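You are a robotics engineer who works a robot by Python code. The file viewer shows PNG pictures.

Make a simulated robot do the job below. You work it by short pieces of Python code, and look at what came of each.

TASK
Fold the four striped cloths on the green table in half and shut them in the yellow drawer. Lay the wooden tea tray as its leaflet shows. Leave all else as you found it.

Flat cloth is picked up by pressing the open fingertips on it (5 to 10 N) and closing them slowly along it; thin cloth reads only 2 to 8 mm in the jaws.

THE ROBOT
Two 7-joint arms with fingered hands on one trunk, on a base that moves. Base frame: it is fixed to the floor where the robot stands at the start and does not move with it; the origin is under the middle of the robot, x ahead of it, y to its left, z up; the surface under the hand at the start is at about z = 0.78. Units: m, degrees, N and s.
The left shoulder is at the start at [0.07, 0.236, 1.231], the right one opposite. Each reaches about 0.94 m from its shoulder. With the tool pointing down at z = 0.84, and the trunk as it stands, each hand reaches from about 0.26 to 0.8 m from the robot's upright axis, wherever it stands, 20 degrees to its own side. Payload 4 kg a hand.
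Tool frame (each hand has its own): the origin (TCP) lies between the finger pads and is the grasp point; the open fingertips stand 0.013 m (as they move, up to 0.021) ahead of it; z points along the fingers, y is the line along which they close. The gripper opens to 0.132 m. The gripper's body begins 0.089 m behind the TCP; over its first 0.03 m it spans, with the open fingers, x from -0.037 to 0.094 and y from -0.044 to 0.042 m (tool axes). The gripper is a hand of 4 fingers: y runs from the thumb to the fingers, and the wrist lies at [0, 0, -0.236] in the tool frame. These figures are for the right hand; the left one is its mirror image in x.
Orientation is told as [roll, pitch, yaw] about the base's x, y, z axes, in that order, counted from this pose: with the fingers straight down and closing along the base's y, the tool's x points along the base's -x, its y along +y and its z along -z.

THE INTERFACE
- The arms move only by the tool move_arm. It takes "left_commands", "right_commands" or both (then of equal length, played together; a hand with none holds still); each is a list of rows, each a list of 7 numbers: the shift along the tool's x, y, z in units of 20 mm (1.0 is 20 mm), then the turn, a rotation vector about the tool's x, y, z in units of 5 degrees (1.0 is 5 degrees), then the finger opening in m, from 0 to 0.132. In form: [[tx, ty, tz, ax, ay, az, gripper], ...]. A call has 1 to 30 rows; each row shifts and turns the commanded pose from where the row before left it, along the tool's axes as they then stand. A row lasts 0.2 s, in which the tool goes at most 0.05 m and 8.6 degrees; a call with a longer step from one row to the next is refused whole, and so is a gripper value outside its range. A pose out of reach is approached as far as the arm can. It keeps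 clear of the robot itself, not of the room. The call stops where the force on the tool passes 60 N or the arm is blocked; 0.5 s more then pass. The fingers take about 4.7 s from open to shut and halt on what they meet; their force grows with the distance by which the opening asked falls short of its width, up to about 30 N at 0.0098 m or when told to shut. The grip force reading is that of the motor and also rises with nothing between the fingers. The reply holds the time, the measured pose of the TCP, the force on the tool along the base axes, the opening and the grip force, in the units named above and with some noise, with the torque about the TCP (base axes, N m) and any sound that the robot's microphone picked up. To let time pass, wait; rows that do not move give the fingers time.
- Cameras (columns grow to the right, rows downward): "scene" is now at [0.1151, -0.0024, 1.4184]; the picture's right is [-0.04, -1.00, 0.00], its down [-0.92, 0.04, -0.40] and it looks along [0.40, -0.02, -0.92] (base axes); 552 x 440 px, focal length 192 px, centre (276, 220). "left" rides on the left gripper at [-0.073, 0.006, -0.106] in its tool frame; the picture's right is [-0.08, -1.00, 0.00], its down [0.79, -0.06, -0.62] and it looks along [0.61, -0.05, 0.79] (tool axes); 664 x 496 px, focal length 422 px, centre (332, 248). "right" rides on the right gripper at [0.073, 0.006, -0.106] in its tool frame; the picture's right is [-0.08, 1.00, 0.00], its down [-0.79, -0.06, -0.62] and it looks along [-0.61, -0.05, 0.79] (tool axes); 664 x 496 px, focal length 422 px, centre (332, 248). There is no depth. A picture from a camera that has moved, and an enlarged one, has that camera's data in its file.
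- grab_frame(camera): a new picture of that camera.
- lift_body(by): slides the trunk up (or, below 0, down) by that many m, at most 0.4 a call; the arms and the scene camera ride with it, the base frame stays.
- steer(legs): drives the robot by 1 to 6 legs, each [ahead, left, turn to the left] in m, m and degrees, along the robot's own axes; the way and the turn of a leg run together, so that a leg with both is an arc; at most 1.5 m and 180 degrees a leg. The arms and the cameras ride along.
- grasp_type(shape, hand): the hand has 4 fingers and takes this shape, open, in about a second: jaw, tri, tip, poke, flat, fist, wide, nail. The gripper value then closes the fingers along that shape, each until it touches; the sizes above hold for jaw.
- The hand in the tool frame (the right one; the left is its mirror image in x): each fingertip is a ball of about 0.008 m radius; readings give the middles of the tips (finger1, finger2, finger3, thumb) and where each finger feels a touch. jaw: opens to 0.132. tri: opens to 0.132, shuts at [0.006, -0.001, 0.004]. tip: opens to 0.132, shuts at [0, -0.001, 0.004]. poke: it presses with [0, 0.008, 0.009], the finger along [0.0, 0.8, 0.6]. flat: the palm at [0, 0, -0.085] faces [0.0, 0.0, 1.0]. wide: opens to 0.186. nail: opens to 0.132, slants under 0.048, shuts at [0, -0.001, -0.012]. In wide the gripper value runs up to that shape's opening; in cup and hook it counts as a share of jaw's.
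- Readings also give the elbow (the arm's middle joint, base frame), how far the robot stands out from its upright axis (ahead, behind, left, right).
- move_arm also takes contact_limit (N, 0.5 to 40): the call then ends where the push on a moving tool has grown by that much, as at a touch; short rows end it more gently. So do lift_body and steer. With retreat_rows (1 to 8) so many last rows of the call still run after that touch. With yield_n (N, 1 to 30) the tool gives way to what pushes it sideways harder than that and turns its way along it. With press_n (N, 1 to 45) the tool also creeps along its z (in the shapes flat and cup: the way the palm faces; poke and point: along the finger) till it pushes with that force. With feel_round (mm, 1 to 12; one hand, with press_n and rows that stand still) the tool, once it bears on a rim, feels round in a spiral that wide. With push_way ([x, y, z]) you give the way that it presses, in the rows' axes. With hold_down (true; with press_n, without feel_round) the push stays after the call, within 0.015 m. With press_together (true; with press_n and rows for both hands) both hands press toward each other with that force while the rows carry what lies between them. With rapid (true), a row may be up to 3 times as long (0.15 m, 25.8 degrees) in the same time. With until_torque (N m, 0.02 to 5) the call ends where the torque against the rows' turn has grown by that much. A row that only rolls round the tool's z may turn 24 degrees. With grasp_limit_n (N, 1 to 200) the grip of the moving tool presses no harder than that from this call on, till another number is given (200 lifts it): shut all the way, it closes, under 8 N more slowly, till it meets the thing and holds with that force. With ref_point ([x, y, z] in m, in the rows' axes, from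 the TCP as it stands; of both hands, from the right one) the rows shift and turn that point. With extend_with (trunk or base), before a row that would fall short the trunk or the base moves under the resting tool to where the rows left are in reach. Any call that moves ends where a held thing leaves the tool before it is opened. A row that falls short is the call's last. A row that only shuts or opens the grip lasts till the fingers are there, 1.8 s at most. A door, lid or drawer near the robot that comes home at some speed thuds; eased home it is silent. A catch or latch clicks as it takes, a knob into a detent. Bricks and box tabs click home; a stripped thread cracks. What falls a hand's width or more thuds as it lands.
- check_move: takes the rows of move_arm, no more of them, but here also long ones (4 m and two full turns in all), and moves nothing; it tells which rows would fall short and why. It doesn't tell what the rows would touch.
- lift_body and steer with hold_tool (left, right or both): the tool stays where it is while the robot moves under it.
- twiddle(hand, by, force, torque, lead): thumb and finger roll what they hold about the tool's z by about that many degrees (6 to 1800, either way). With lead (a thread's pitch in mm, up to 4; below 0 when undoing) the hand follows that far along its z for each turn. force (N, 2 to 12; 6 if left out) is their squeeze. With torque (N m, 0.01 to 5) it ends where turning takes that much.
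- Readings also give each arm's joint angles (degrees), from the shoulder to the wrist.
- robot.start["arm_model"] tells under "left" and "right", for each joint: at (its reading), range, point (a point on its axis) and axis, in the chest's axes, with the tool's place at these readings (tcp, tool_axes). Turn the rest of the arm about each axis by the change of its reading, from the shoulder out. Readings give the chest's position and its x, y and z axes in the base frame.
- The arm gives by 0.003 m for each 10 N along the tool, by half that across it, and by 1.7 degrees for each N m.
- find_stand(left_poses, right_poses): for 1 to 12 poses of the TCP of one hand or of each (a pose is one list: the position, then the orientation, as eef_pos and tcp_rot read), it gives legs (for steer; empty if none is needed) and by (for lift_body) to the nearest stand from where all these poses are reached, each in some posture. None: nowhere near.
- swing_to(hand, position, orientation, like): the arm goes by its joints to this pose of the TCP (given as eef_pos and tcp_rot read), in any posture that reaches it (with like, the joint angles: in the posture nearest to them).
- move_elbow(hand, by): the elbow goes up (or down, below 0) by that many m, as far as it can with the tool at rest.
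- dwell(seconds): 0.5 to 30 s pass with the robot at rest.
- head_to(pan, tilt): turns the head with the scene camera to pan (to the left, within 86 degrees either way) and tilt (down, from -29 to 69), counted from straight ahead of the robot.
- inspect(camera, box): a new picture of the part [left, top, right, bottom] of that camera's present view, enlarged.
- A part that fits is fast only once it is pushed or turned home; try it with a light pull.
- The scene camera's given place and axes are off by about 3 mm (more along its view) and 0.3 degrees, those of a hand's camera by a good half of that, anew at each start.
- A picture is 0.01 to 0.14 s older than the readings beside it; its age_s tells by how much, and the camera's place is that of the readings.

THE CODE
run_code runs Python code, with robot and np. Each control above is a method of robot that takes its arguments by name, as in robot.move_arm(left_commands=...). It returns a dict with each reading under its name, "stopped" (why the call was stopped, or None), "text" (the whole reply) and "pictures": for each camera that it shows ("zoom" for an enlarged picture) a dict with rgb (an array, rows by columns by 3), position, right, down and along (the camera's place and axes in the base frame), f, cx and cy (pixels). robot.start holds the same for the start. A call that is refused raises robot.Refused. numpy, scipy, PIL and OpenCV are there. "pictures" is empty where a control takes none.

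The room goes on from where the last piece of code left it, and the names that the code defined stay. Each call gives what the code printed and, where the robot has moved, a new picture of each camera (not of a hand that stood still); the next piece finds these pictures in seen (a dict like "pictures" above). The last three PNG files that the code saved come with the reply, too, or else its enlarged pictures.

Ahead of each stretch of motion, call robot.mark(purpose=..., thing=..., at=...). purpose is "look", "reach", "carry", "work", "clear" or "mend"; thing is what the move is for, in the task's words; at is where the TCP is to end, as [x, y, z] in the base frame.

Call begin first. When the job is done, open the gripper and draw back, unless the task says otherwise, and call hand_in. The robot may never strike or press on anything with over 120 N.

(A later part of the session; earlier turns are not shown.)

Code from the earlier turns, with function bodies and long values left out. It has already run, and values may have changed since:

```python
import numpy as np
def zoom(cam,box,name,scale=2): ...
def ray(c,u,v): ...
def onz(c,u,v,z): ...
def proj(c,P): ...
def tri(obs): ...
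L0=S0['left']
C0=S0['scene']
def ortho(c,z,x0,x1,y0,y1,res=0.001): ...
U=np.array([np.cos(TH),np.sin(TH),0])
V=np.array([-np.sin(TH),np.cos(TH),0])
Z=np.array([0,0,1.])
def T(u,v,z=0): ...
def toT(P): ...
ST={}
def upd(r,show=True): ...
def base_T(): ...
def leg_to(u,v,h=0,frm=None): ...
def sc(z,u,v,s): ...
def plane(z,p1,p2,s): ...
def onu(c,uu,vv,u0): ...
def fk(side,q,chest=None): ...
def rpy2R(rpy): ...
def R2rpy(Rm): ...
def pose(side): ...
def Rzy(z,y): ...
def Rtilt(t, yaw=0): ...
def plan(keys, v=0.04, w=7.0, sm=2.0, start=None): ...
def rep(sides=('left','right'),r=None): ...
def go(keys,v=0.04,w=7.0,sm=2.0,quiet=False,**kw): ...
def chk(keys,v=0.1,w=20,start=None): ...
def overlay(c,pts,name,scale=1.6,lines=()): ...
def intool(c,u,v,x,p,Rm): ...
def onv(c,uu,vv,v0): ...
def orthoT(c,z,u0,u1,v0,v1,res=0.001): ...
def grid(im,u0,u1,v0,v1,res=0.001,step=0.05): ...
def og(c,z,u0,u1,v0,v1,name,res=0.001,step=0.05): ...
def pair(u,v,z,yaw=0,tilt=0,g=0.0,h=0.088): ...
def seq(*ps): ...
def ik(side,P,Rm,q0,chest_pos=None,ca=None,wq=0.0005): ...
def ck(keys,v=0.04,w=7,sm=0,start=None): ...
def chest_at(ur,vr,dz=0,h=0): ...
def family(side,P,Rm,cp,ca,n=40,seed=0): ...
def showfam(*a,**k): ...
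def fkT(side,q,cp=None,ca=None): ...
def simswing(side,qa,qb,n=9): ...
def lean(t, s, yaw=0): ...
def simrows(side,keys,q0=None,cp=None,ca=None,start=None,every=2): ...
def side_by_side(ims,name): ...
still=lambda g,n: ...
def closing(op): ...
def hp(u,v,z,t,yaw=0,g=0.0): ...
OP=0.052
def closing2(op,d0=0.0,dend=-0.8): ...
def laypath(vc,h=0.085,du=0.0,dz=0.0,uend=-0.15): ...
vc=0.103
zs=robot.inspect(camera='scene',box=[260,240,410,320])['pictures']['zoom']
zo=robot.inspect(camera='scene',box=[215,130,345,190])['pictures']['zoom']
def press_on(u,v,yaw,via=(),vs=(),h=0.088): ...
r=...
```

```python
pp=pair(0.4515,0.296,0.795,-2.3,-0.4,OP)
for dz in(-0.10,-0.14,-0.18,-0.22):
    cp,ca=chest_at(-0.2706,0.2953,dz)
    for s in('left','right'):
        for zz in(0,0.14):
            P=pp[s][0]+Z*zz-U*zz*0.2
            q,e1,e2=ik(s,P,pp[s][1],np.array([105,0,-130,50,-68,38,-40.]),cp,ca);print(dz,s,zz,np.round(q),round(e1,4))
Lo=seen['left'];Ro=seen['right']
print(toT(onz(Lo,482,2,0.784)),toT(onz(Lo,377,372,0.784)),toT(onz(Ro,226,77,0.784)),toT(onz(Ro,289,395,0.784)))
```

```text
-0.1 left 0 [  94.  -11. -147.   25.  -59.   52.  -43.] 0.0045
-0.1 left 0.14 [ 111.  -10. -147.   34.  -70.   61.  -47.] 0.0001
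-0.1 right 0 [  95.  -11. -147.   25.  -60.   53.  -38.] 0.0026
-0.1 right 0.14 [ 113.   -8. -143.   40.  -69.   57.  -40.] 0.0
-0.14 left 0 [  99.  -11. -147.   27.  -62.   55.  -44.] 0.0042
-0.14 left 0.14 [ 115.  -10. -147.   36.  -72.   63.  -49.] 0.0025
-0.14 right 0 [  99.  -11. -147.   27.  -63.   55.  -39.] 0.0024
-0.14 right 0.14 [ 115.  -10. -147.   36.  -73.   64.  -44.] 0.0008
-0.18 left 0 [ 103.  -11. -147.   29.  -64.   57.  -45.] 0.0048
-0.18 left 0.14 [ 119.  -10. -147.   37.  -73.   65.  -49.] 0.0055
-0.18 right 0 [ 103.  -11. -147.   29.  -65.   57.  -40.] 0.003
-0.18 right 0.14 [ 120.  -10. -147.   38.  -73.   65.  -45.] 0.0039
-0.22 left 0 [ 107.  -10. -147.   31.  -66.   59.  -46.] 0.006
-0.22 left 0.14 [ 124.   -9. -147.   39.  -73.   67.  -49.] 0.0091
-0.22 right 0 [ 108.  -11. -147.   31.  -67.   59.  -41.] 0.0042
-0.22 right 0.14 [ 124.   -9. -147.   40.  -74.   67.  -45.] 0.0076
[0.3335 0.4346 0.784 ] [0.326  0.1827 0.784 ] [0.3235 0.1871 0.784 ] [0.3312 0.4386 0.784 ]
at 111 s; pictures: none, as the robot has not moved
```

```python
r=upd(robot.steer(legs=[leg_to(-0.243,0.252,2.0)]));rep(r=r)
if not r['stopped']: r=press_on(0.454,0.299,-2.3,via=[pair(0.36,0.299,0.88,-1,0,OP)],vs=[0.035])
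```

```text
left T [0.2987 0.3585 0.8761] rpyT [-0.2  0.  91.9] F [-0.4  0.  -0.3] w 0.0508 gf 0.1 q [116.2, 18.2, -117.5, 95.3, -68.9, 22.5, -14.5] elb [0.1245 0.5821 1.267 ]
right T [0.3057 0.183  0.8753] rpyT [-0.1 -0.2 91.8] F [-0.9  0.2 -0.2] w 0.0515 gf 0.0 q [113.3, 18.7, -113.6, 93.8, -72.6, 20.7, -16.4] elb [ 0.1486 -0.0552  1.254 ]
t 113.0 base [-0.2474  0.2527  1.8   ] chest z 1.131
  | left joints allow a turn about the tool's z of: [130.0, 0.0]
  | right joints allow a turn about the tool's z of: [30.0, -150.0]
left T [0.4581 0.387  0.8043] rpyT [ 0.5  0.2 87.6] F [-0.4 -0.2  0.1] w 0.0508 gf 0.0 q [103.1, -4.1, -145.5, 43.3, -53.8, 48.6, -37.0] elb [0.16   0.4589 1.183 ]
right T [0.4506 0.2109 0.8042] rpyT [ 0.2  0.1 87.7] F [-0.6  0.2 -0.5] w 0.0515 gf 0.0 q [99.9, -8.5, -136.6, 37.2, -64.9, 43.3, -34.4] elb [0.1672 0.1019 1.1661]
t 116.2 base [-0.2476  0.2527  1.8   ] chest z 1.1301
  | left joints allow a turn about the tool's z of: [130.0, -60.0]
  | right joints allow a turn about the tool's z of: [40.0, -150.0]
left T [0.4579 0.3874 0.7963] rpyT [ 0.2  0.2 87.5] F [0.1 0.2 8.1] w 0.0518 gf 0.0 q [102.0, -4.2, -145.7, 42.6, -53.2, 48.0, -36.9] elb [0.1611 0.4586 1.177 ]
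right T [0.4503 0.2113 0.7966] rpyT [ 0.2  0.  87.7] F [-0.3  0.7  9.4] w 0.0518 gf 0.1 q [98.7, -9.1, -137.6, 35.8, -64.0, 43.8, -34.3] elb [0.1674 0.1062 1.1589]
t 117.9 base [-0.2476  0.2528  1.8   ] chest z 1.1302
left torque about v -0.09765438992629427
right torque about v -0.044033096288806174
at 118 s; pictures: scene, right, left
```

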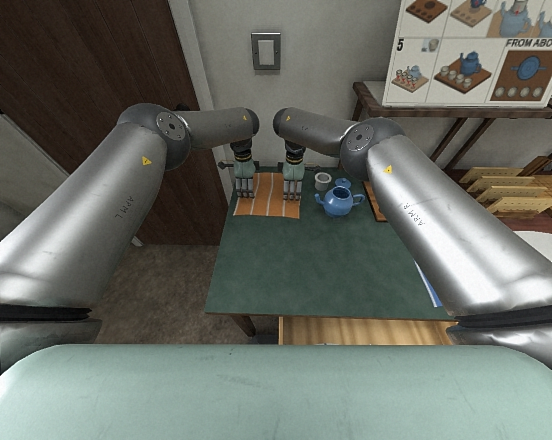

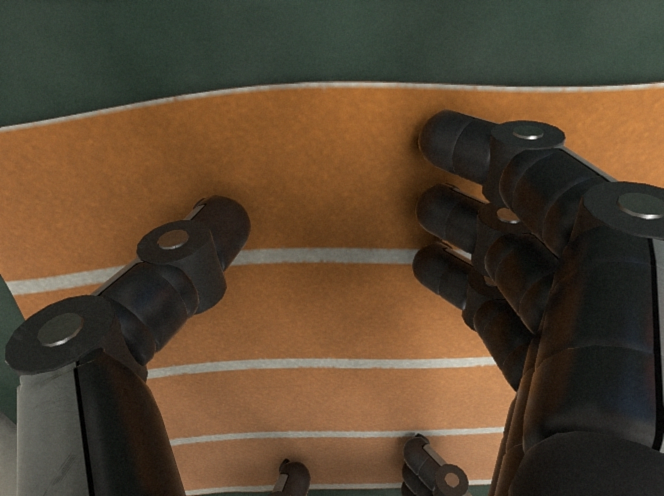

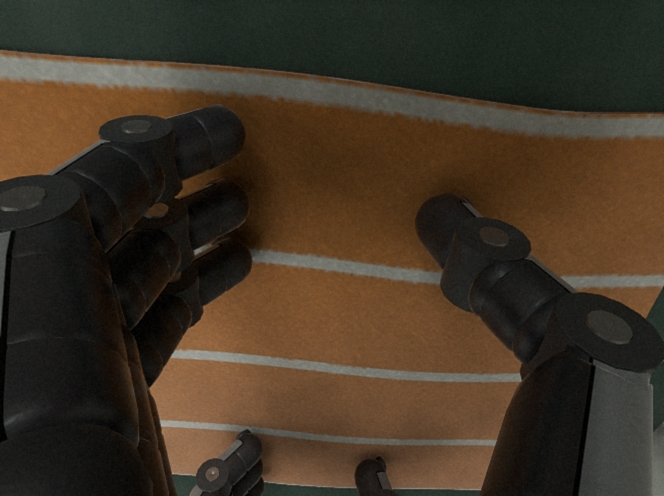

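```python
def pinch(name):
    robot.mark(purpose='work',thing=name,at=list(pose('right')[0]))
    r=upd(robot.move_arm(left_commands=closing2(OP,0,-0.9),right_commands=closing2(OP,0,-0.9),press_n=8,grasp_limit_n=12));rep(r=r)
    if r['stopped']: return r
    r=upd(robot.move_arm(left_commands=still(0.0,4),right_commands=still(0.0,4),press_n=3,grasp_limit_n=15));rep(r=r)
    print(ST['left_fingertips'],ST['right_fingertips']);return r
r=pinch('orange striped cloth')
```

```text
STOPPED: stopped in row 4 (left hand): the held thing left the tool; the commanded pose is now the measured one
  | left_touch: [-, -, -, [0.0058, -0.0294, 0.0137]]
  | left joints allow a turn about the tool's z of: [130.0, -20.0]
  | right joints allow a turn about the tool's z of: [40.0, -150.0]
  | stopped in row 4 (left hand): the held thing left the tool; the commanded pose is now the measured one
left T [0.4557 0.3877 0.7962] rpyT [ 1.1 -0.3 87.9] F [-3.7  0.4  5.3] w 0.0357 gf 0.0 q [101.8, -5.0, -146.8, 41.7, -53.8, 49.5, -36.8] elb [0.1607 0.4533 1.1751]
right T [0.4478 0.2118 0.7969] rpyT [ 0.8 -0.2 87.8] F [-2.7 -0.2  2.7] w 0.0357 gf 0.2 q [98.7, -9.1, -137.7, 35.9, -64.2, 44.5, -34.5] elb [0.1674 0.1062 1.1589]
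t 119.4 base [-0.2476  0.2527  1.8   ] chest z 1.13
at 119 s; pictures: scene, right, left
```

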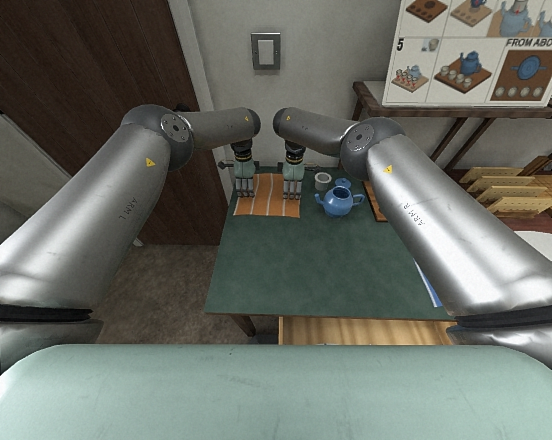

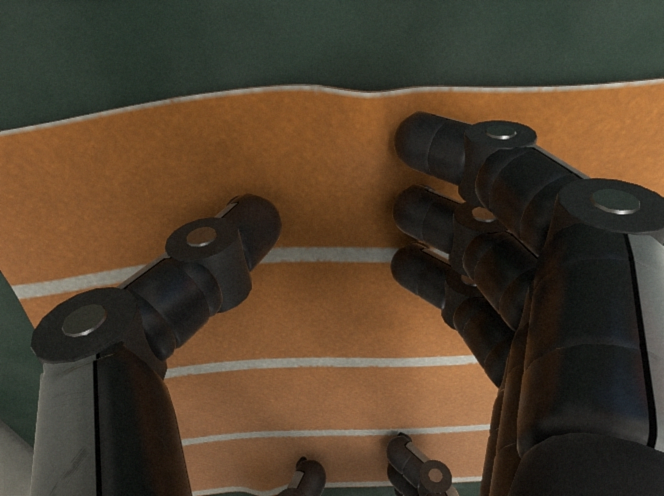

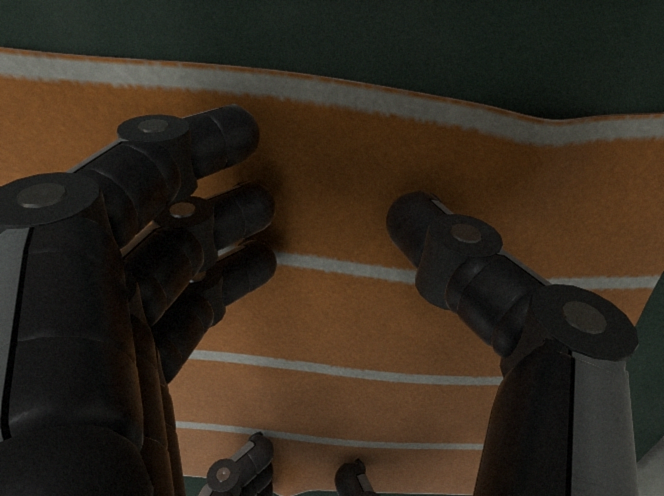

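```python
rows=still(0.036,3)+closing2(0.036,0,-0.5)
r=upd(robot.move_arm(left_commands=rows,right_commands=rows,press_n=8,grasp_limit_n=12));rep(r=r)
print(ST['left_fingertips'],ST['right_fingertips'])
zs=zoom('scene',[215,150,325,235],'a.png',2)
```

```text
STOPPED: stopped in row 6 (right hand): the held thing left the tool; the commanded pose is now the measured one
  | left joints allow a turn about the tool's z of: [130.0, 0.0]
  | right joints allow a turn about the tool's z of: [20.0, -150.0]
  | stopped in row 6 (right hand): the held thing left the tool; the commanded pose is now the measured one
left T [0.4559 0.3878 0.7946] rpyT [ 1.3  0.  87.7] F [-1.  -0.1  0.6] w 0.0201 gf 12.0 q [101.6, -4.8, -146.6, 41.6, -53.8, 49.6, -37.2] elb [0.1608 0.4544 1.174 ]
right T [0.4463 0.2122 0.7955] rpyT [ 1.2  0.2 87.5] F [-2.1  0.5  1.8] w 0.0223 gf 11.9 q [98.7, -9.4, -138.1, 35.7, -64.6, 45.0, -34.4] elb [0.1676 0.1071 1.159 ]
t 121.3 base [-0.2475  0.2527  1.8   ] chest z 1.13
[[-0.0229, 0.0129, 0.0022], [0.0002, 0.0159, 0.0039], [0.0231, 0.0157, 0.0032], [-0.0002, -0.0106, 0.0004]] [[0.0224, 0.0229, 0.0042], [0.0002, 0.0174, 0.0039], [-0.0228, 0.0184, 0.0041], [-0.0006, -0.0137, 0.0012]]
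at 121 s; pictures: scene, right, left, a.png
```

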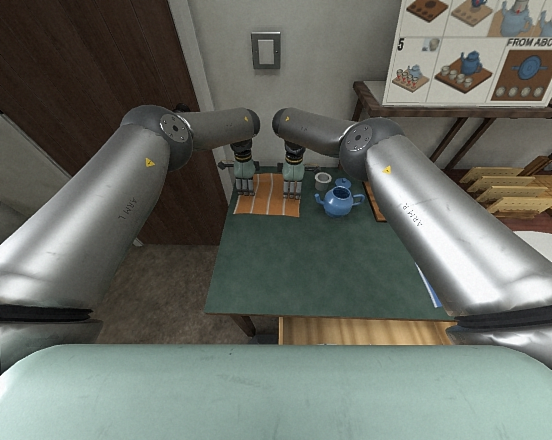

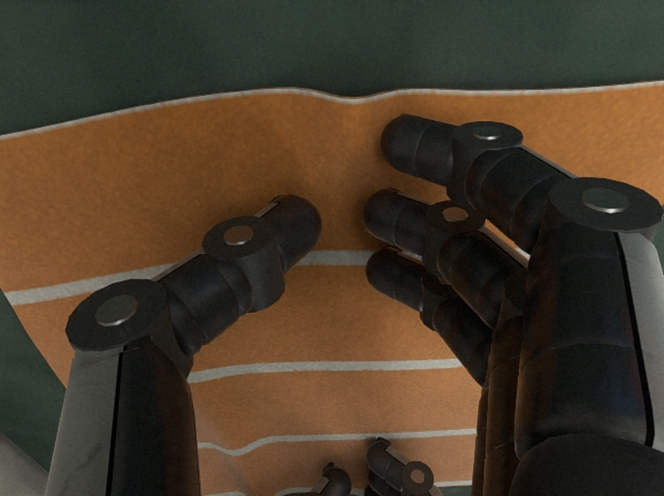

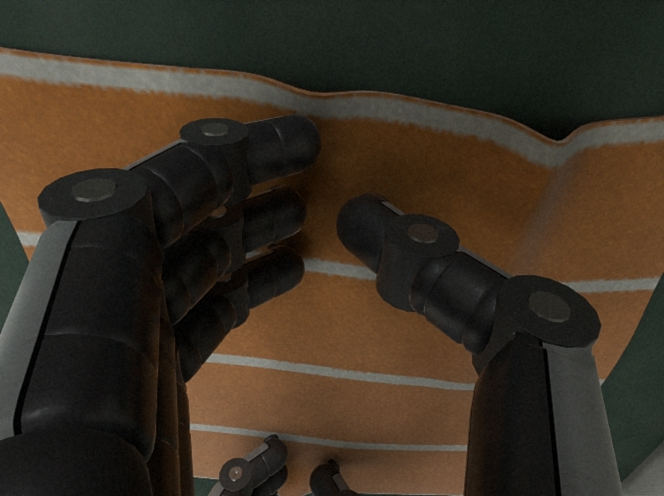

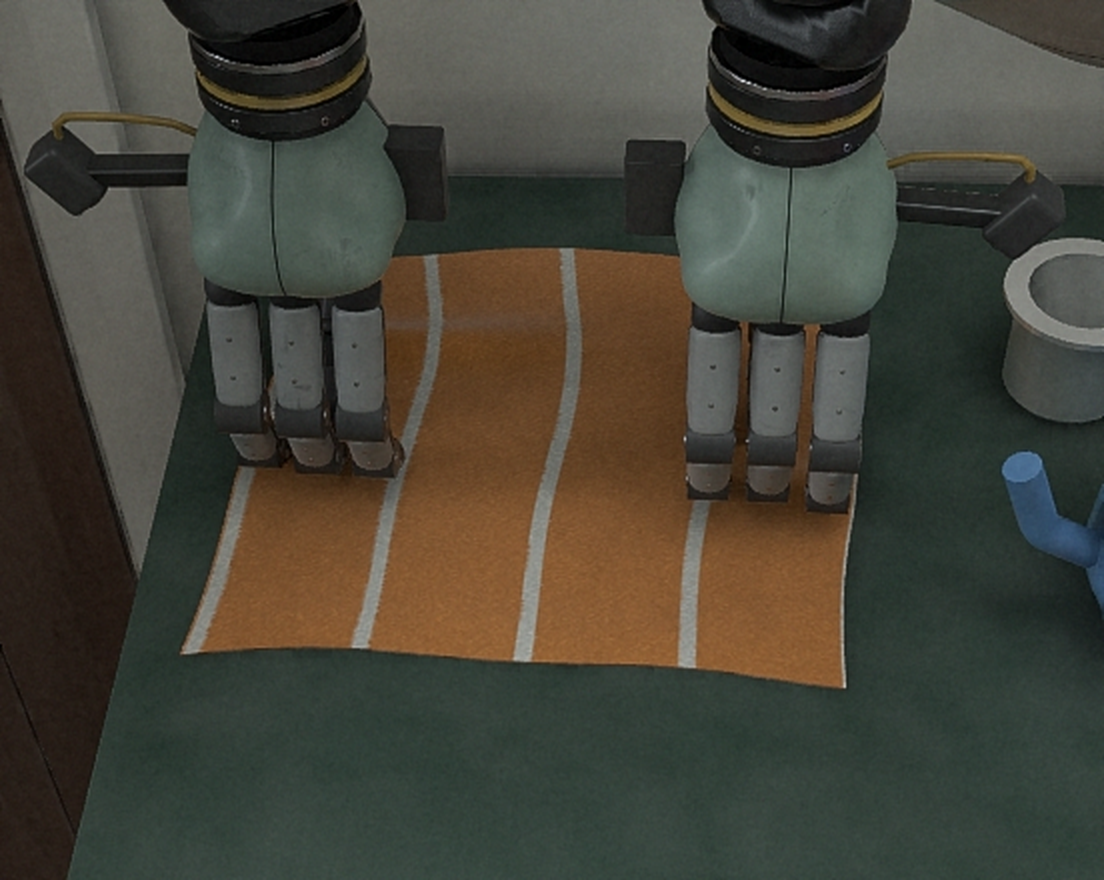

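```python
og(zs,0.781,0.28,0.65,0.1,0.47,'b.png',0.0005,0.02)
Ro=seen['right'];Lo=seen['left']
a=grid(orthoT(Lo,0.784,0.36,0.56,0.28,0.45,0.0003),0.36,0.56,0.28,0.45,0.0003,0.02);b=grid(orthoT(Ro,0.784,0.36,0.56,0.15,0.32,0.0003),0.36,0.56,0.15,0.32,0.0003,0.02)
side_by_side([a,b],'a.png')
```

```text
at 121 s; pictures: b.png, a.png
```

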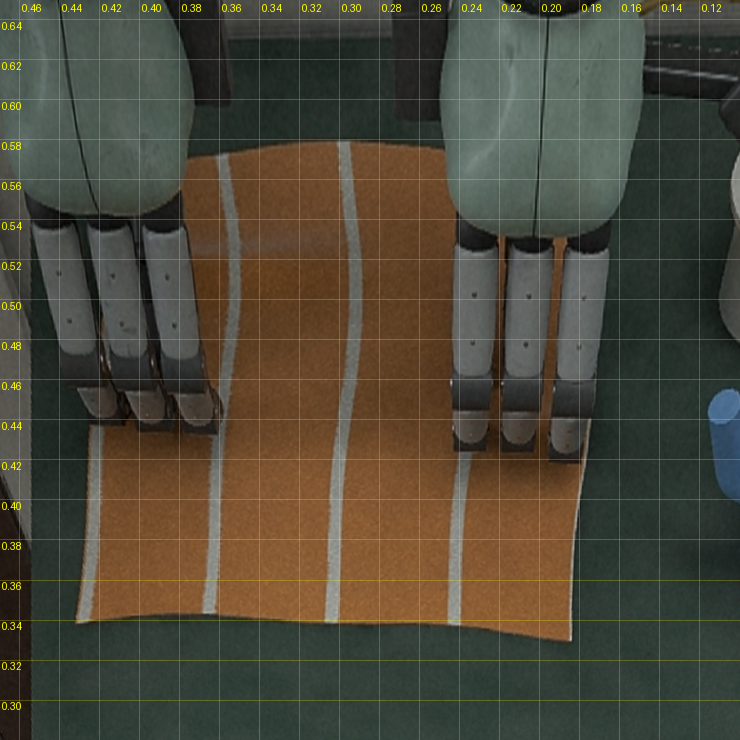

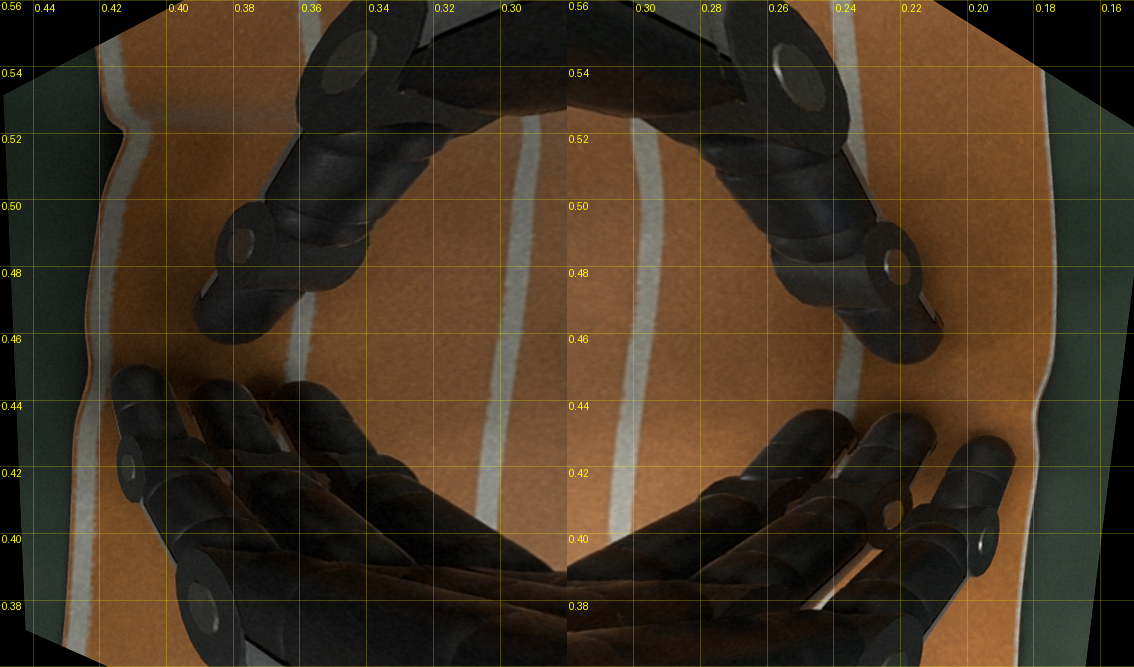

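```python
robot.mark(purpose='mend',thing='orange striped cloth',at=list(T(0.452,0.211,0.796)))
OP=0.066
r=go(seq(pair(0.452,0.299,0.808,-2.3,-0.7,0.022)),v=0.012,sm=1,grasp_limit_n=22)
r=go(seq(pair(0.4555,0.299,0.806,-2.3,-0.7,OP)),v=0.0005,sm=1)
r=upd(robot.move_arm(left_commands=still(OP,7),right_commands=still(OP,7),press_n=9));rep(r=r)
for s in('left','right'): print(s,'torque about v',np.array(ST[s+'_torque'])@V)
```

```text
| left joints allow a turn about the tool's z of: [130.0, -60.0]
  | right joints allow a turn about the tool's z of: [0.0, -150.0]
left T [0.4557 0.3865 0.8073] rpyT [ 0.3 -0.1 87.7] F [-0.3 -0.   0. ] w 0.022 gf 0.0 q [102.7, -3.5, -141.9, 42.8, -58.4, 45.9, -40.3] elb [0.1606 0.4605 1.182 ]
right T [0.4497 0.2111 0.8073] rpyT [ 0.6  0.1 87.6] F [-0.7  0.2 -0.8] w 0.0217 gf 0.0 q [100.1, -8.8, -137.2, 36.7, -65.2, 44.5, -34.7] elb [0.1666 0.1043 1.1672]
t 123.0 base [-0.2476  0.2527  1.8   ] chest z 1.1297
  | left joints allow a turn about the tool's z of: [130.0, 0.0]
  | right joints allow a turn about the tool's z of: [0.0, -150.0]
left T [0.4585 0.3872 0.8058] rpyT [ 1.1  0.  87.7] F [-0.2 -0.1  0. ] w 0.0651 gf 0.1 q [100.3, -5.5, -142.9, 36.8, -60.9, 48.5, -43.9] elb [0.1614 0.4488 1.169 ]
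right T [0.452  0.212  0.8068] rpyT [ 0.7 -0.4 88.1] F [-0.6  0.1 -0.7] w 0.0648 gf 0.0 q [99.5, -9.3, -138.3, 35.4, -64.4, 45.8, -35.2] elb [0.1661 0.1066 1.1648]
t 126.5 base [-0.2476  0.2527  1.8   ] chest z 1.1314
  | right_touch: [-, -, -, [0.0036, -0.0478, 0.014]]
  | left joints allow a turn about the tool's z of: [130.0, 0.0]
  | right joints allow a turn about the tool's z of: [0.0, -150.0]
left T [0.4594 0.387  0.7961] rpyT [ 0.4 -0.1 87.7] F [-2.2  0.2  9.7] w 0.0648 gf 0.0 q [99.0, -5.6, -142.9, 36.0, -59.9, 47.4, -43.5] elb [0.1621 0.4478 1.1609]
right T [0.4512 0.2117 0.7961] rpyT [ 0.7 -0.3 87.9] F [2.3 2.9 9.1] w 0.0657 gf 0.0 q [98.0, -10.0, -139.7, 33.8, -63.2, 46.4, -34.7] elb [0.1666 0.1106 1.1551]
t 128.4 base [-0.2476  0.2528  1.8   ] chest z 1.1315
left torque about v -0.33131595917361056
right torque about v 0.17186143712496768
at 128 s; pictures: scene, right, left
```

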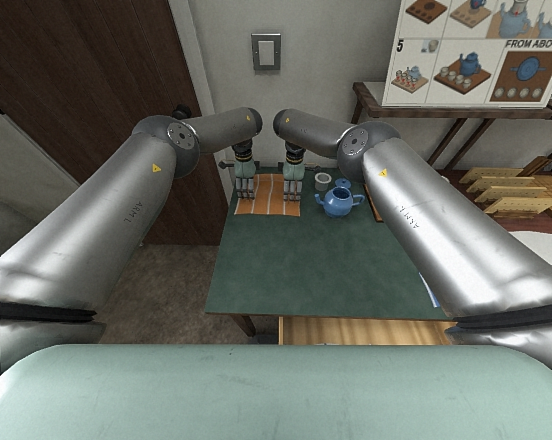

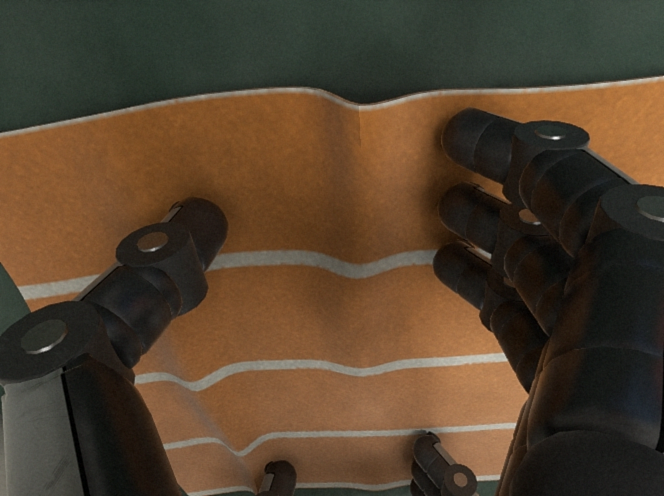

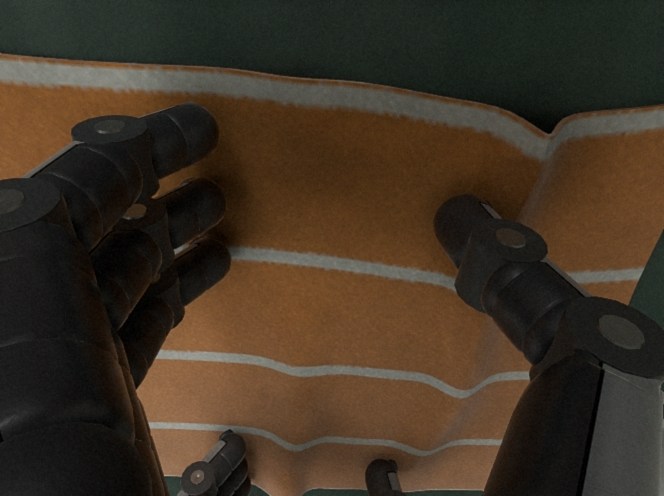

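```python
robot.mark(purpose='work',thing='orange striped cloth',at=list(pose('right')[0]))
def closing3(op,end=0.017,dz=0.012,dend=-0.6):
    gs=list(np.arange(op-0.004,end,-0.004));n=len(gs)
    return [[0,0,dz,dend/5/n,0,0,float(g)] for g in gs]
rows=closing3(OP)
r=upd(robot.move_arm(left_commands=rows,right_commands=rows,press_n=9,grasp_limit_n=22));rep(r=r)
print(ST['left_fingertips'],ST['right_fingertips'])
```

```text
STOPPED: stopped in row 11 (left hand): the held thing left the tool; the commanded pose is now the measured one
  | left joints allow a turn about the tool's z of: [130.0, 0.0]
  | right joints allow a turn about the tool's z of: [0.0, -150.0]
  | stopped in row 11 (left hand): the held thing left the tool; the commanded pose is now the measured one
left T [0.4555 0.387  0.7962] rpyT [ 2.2 -0.1 88. ] F [-3.5 -0.9  6.2] w 0.0208 gf 0.2 q [98.6, -7.0, -145.9, 34.0, -60.0, 51.7, -43.5] elb [0.1609 0.4408 1.157 ]
right T [0.452  0.212  0.7966] rpyT [ 1.1 -0.4 87.8] F [-0.9  1.   2.4] w 0.0201 gf 16.7 q [97.9, -10.4, -140.6, 33.0, -63.2, 47.8, -34.7] elb [0.1661 0.1128 1.154 ]
t 133.1 base [-0.2474  0.2528  1.8   ] chest z 1.1314
[[-0.0228, 0.0206, 0.0057], [-0.0005, 0.0183, 0.005], [0.0231, 0.0189, 0.0042], [-0.0004, -0.0171, 0.0032]] [[0.0233, 0.0117, 0.0021], [0.0003, 0.0189, 0.0039], [-0.0224, 0.0117, 0.0033], [-0.0002, -0.0104, -0.0013]]
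at 133 s; pictures: scene, right, left
```

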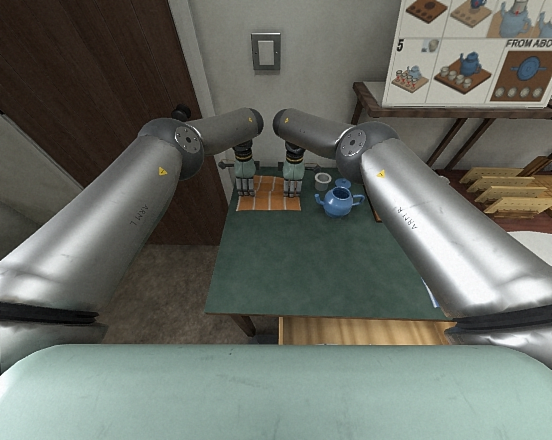

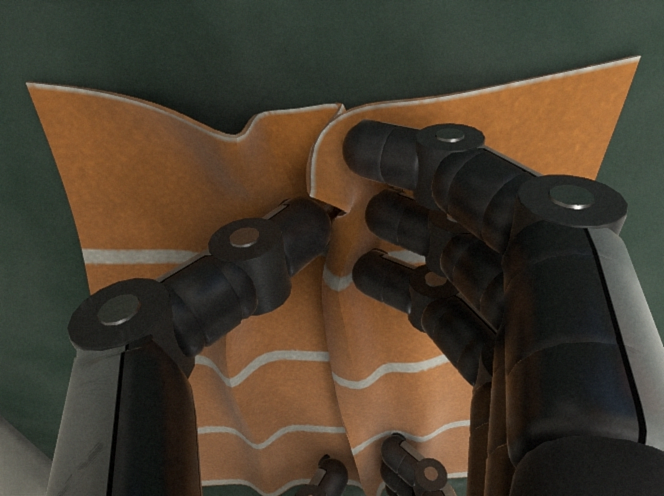

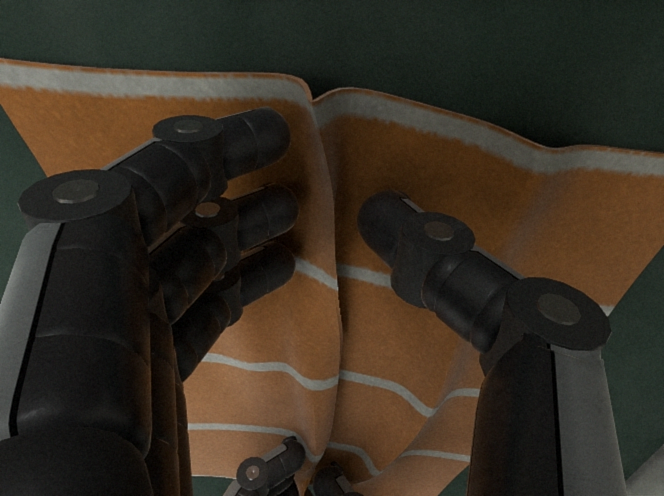

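```python
rows=still(0.02,2)+[[0,0,0.01,0,0,0,0.016]]+[[0,0,0.01,0,0,0,0.0]]+still(0.0,2)
r=upd(robot.move_arm(left_commands=rows,right_commands=still(0.02,2)+still(0.016,1)+still(0.0,3),press_n=6,grasp_limit_n=15));rep(r=r)
print(ST['left_fingertips'],ST['right_fingertips'])
```

```text
| left joints allow a turn about the tool's z of: [130.0, 0.0]
  | right joints allow a turn about the tool's z of: [0.0, -150.0]
  | the left forearm leant on something, up to 4 N
left T [0.4561 0.3867 0.7942] rpyT [ 1.9 -0.1 87.9] F [-0.4 -0.8  6.7] w 0.0077 gf 14.5 q [98.2, -7.1, -146.0, 33.7, -59.6, 51.5, -43.3] elb [0.1609 0.4407 1.155 ]
right T [0.4506 0.212  0.7961] rpyT [ 1.2 -0.4 87.8] F [-3.4  1.1  7.5] w 0.0081 gf 15.0 q [97.8, -10.4, -140.6, 33.1, -63.1, 47.8, -34.6] elb [0.1661 0.1128 1.154 ]
t 137.0 base [-0.2476  0.2528  1.8   ] chest z 1.1314
[[-0.0229, 0.0063, 0.0032], [-0.0002, 0.0104, 0.0045], [0.0229, 0.0072, 0.0032], [0.0004, -0.0048, -0.0004]] [[0.0227, 0.0099, 0.0037], [-0.0002, 0.0136, 0.0054], [-0.0228, 0.0109, 0.0043], [-0.0004, -0.0062, 0.0004]]
at 137 s; pictures: scene, right, left
```

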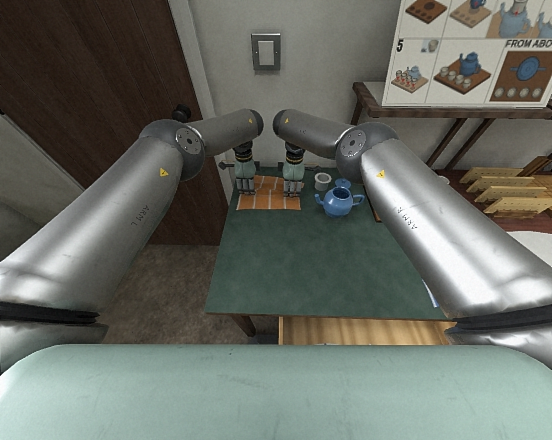

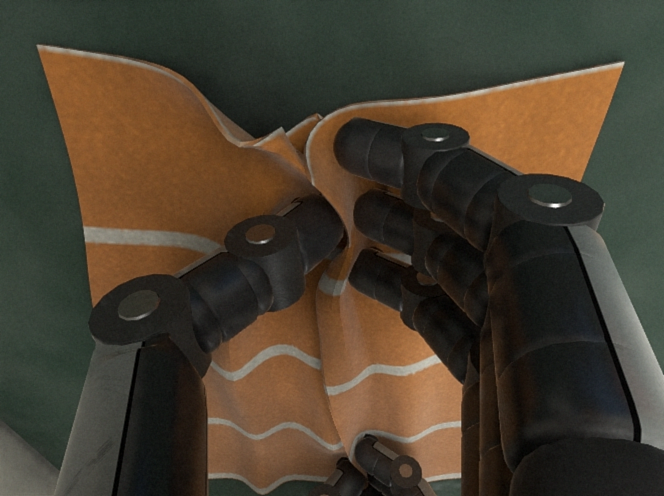

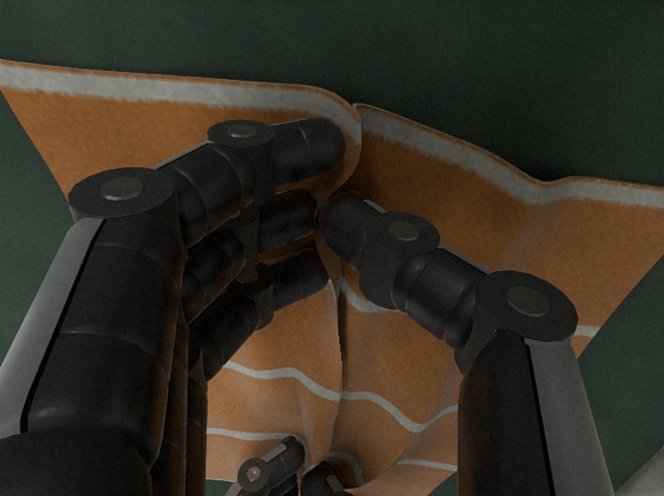

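```python
r=go(seq(pair(0.45,0.2995,0.825,-2,0,0.0,0.0855),pair(0.43,0.30,0.90,0,0,0.0,0.0855),pair(0.39,0.30,0.935,0,0,0.0,0.0855)),v=[0.007,0.018,0.02],sm=2)
print(ST['left_fingertips'],ST['right_fingertips'])
zs=zoom('scene',[210,120,330,230],'a.png',2)
```

```text
| left joints allow a turn about the tool's z of: [150.0, -210.0]
  | right joints allow a turn about the tool's z of: [200.0, -160.0]
  | the left forearm leant on something, up to 6 N
left T [0.3897 0.3854 0.932 ] rpyT [ 0.1 -0.1 90.1] F [ 0.  -1.  -0.3] w 0.0006 gf 15.4 q [117.7, 9.5, -123.3, 67.6, -74.6, 35.6, -36.8] elb [0.1306 0.5321 1.2769]
right T [0.3907 0.215  0.9307] rpyT [ 0.   0.  89.9] F [-0.3  1.4 -0.7] w 0.0065 gf 15.2 q [116.7, 2.8, -122.2, 63.8, -74.4, 37.0, -29.7] elb [0.1483 0.0389 1.273 ]
t 141.2 base [-0.2476  0.2527  1.8   ] chest z 1.131
[[-0.0233, 0.0023, 0.002], [-0.0001, 0.0116, 0.0057], [0.0226, 0.003, 0.0025], [0.0, -0.004, 0.0006]] [[0.0229, 0.0072, 0.0031], [0.0004, 0.0134, 0.0052], [-0.0232, 0.0052, 0.0028], [-0.0004, -0.0062, 0.0004]]
at 141 s; pictures: scene, right, left, a.png
```

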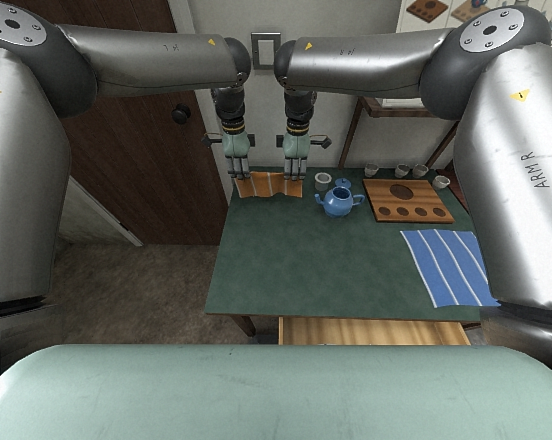

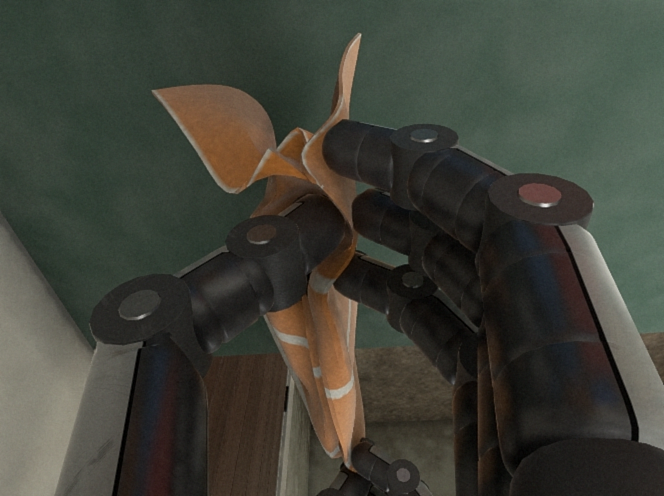

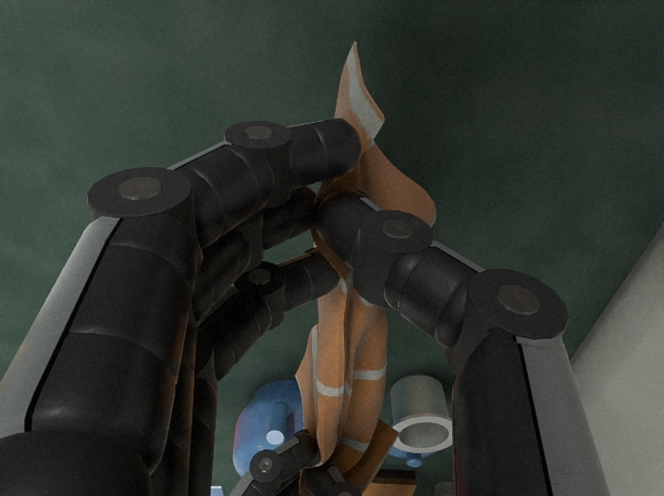

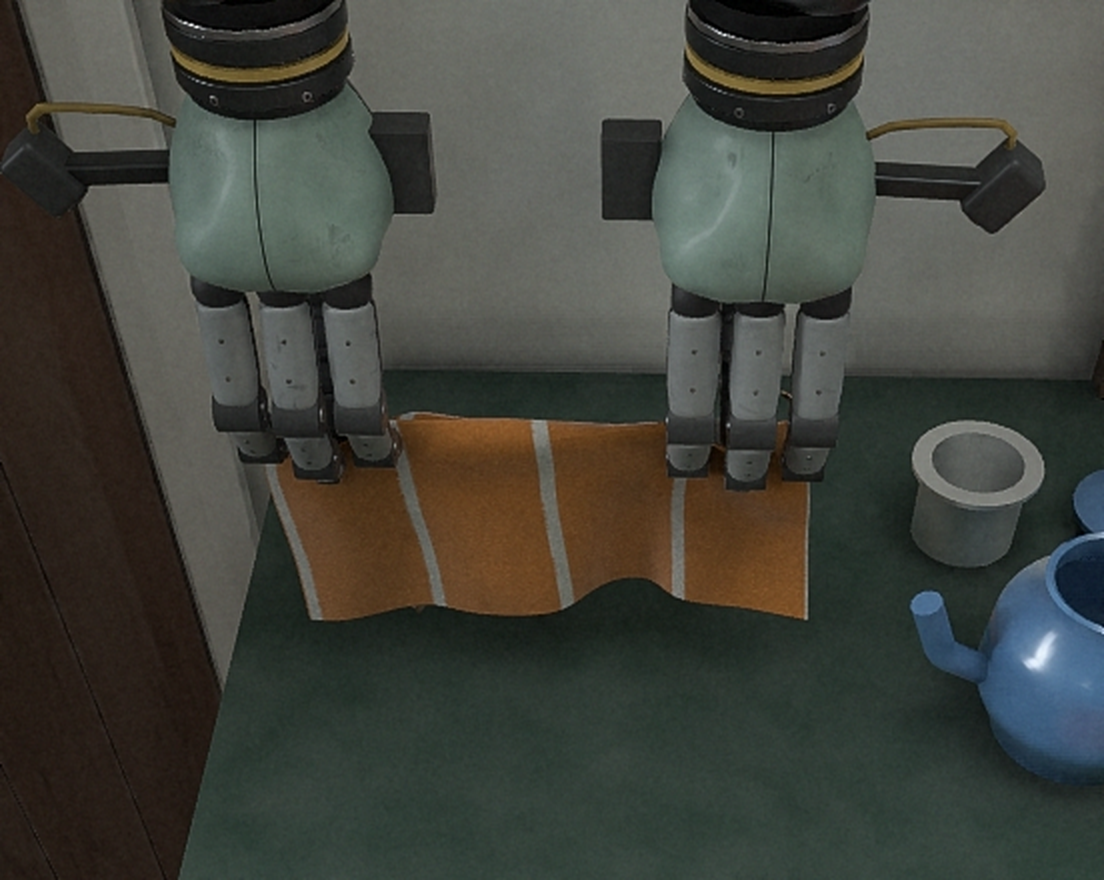

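```python
Ro=seen['right'];Lo=seen['left']
for nm,o in {'near right':[(Ro,360,33),(zs,404,309.5)],'far right':[(Ro,152,91),(Lo,398,432)],'near left':[(Lo,355,41),(zs,155.5,310)]}.items():
    X,e=tri(o);print(nm,toT(X),np.round(e,4))
za=zoom('right',[130,20,430,300],'b.png',1.6)
za=zoom('left',[260,20,480,300],'c.png',1.6)
za=zoom('left',[260,300,460,496],'a.png',1.6)
```

```text
near right [0.3762 0.1797 0.8397] [0.0015 0.0015]
far right [0.4513 0.1841 0.8875] [0.0007 0.0007]
near left [0.3982 0.4115 0.8086] [0.0003 0.0003]
at 142 s; pictures: b.png, c.png, a.png
```

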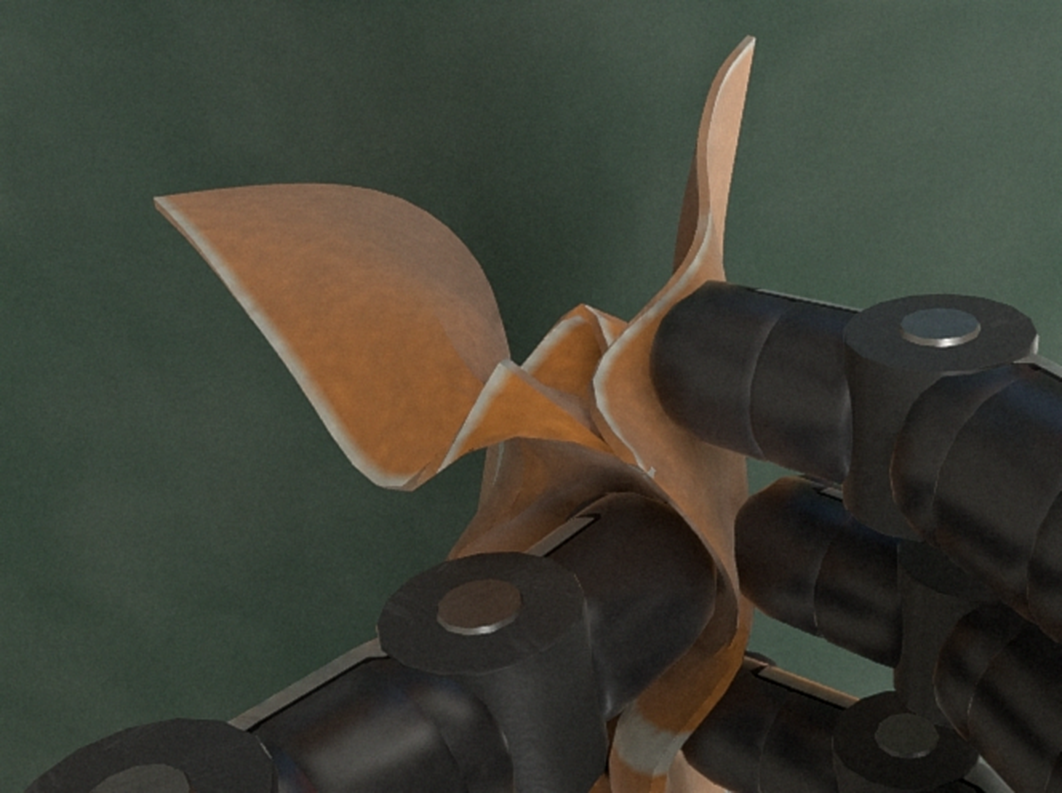

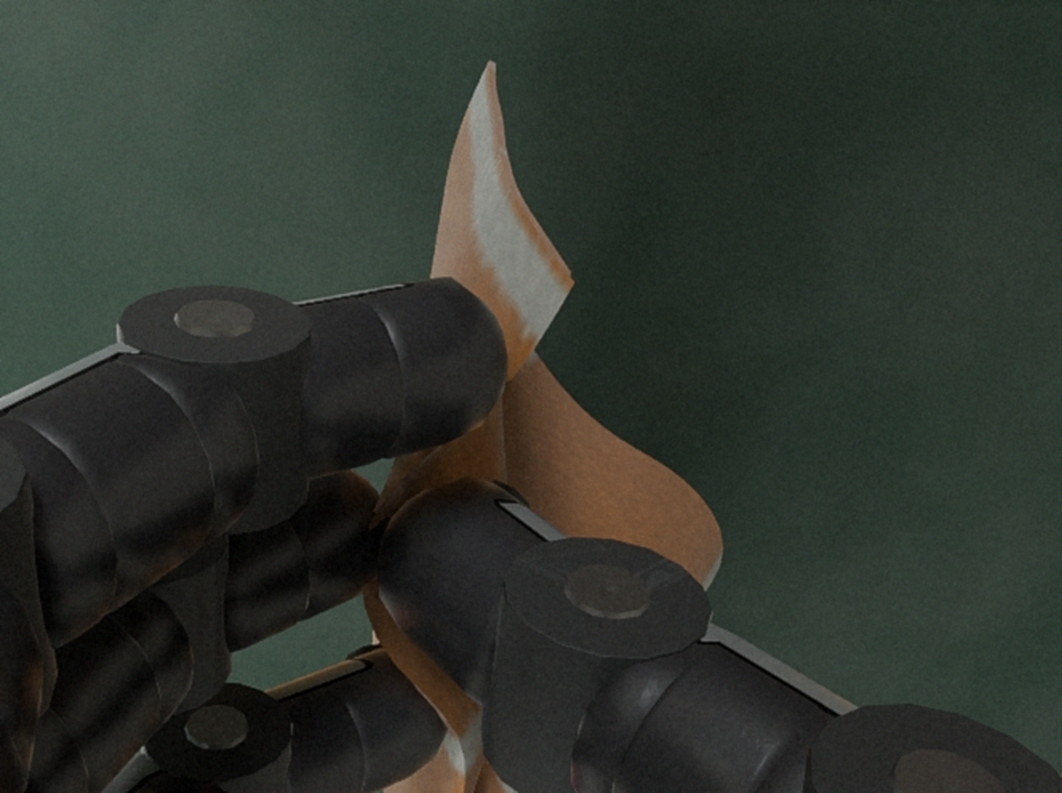

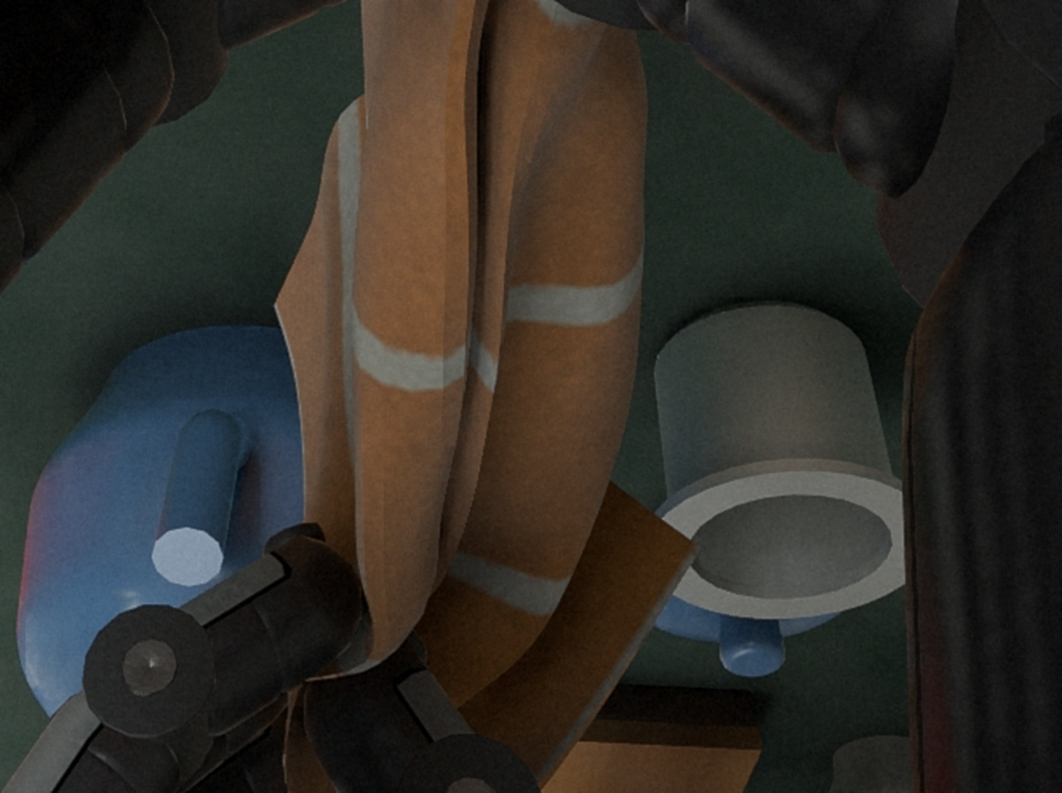

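```python
robot.mark(purpose='carry',thing='orange striped cloth',at=list(T(-0.14,0.018,0.70)))
r=upd(robot.steer(legs=[leg_to(-0.521,0.19,0.0)]));rep(r=r)
def off(p,dl=(0,0,0),dr=(0,0,0)):
    return {s:(p[s][0]+d[0]*U+d[1]*V+d[2]*Z,p[s][1],p[s][2]) for s,d in(('left',dl),('right',dr))}
vc=0.100;h=0.085
ps=[pair(0.03,0.15,0.93,0,5,0.0,h),pair(-0.036,vc,0.90,0,12,0.0,h),
    off(pair(-0.04,vc,0.80,0,25,0.0,h),(0,0,0.005),(-0.004,0,-0.008)),
    off(pair(-0.042,vc,0.772,0,28,0.0,h),(0,0,0.008),(-0.004,0,-0.012)),
    off(pair(-0.073,vc,0.73,0,28,0.0,h),(-0.003,0,0.008),(0.003,0,-0.008)),
    off(pair(-0.115,vc,0.703,0,22,0.0,h),(-0.008,0,0.002),(0.005,0,-0.002)),
    off(pair(-0.142,vc,0.699,0,16,0.0,h),(-0.01,0,0),(0.008,0,0))]
k=seq(*ps);ck(k,0.03,6)
if not r['stopped']: r=go(k,v=[0.03,0.025,0.02,0.016,0.016,0.016,0.014],w=4.5,sm=2)
```

```text
left T [0.121  0.3035 0.9316] rpyT [ 0.1 -0.1 88.3] F [-0.  -1.1 -0.6] w 0.0006 gf 14.8 q [117.6, 9.5, -123.3, 67.5, -74.6, 35.6, -36.8] elb [-0.1332  0.458   1.277 ]
right T [0.1171 0.1329 0.9307] rpyT [ 0.   0.  88.1] F [-0.3  1.1 -0.3] w 0.0065 gf 15.3 q [116.7, 2.8, -122.3, 63.7, -74.4, 37.1, -29.7] elb [-0.1311 -0.0348  1.273 ]
t 144.6 base [-0.5163  0.1883 -0.1   ] chest z 1.131
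17 ['every row is in reach']
  | left joints allow a turn about the tool's z of: [200.0, -140.0]
  | right joints allow a turn about the tool's z of: [170.0, -170.0]
left T [-0.1527  0.184   0.699 ] rpyT [-15.9  -0.1  89.9] F [ 0.4 -2.  -0.6] w 0.0003 gf 14.6 q [96.9, -3.4, -122.1, 120.5, -66.6, -23.5, 31.6] elb [-0.1037  0.3784  1.1549]
right T [-0.1344  0.015   0.6987] rpyT [-16.2  -0.1  89.8] F [-0.7  2.4 -1. ] w 0.005 gf 15.2 q [91.9, 37.8, -123.0, 134.2, -65.4, -36.8, 1.7] elb [-0.1584 -0.2363  1.1231]
t 150.3 base [-0.5163  0.1883 -0.1   ] chest z 1.1298
at 150 s; pictures: scene, right, left
```

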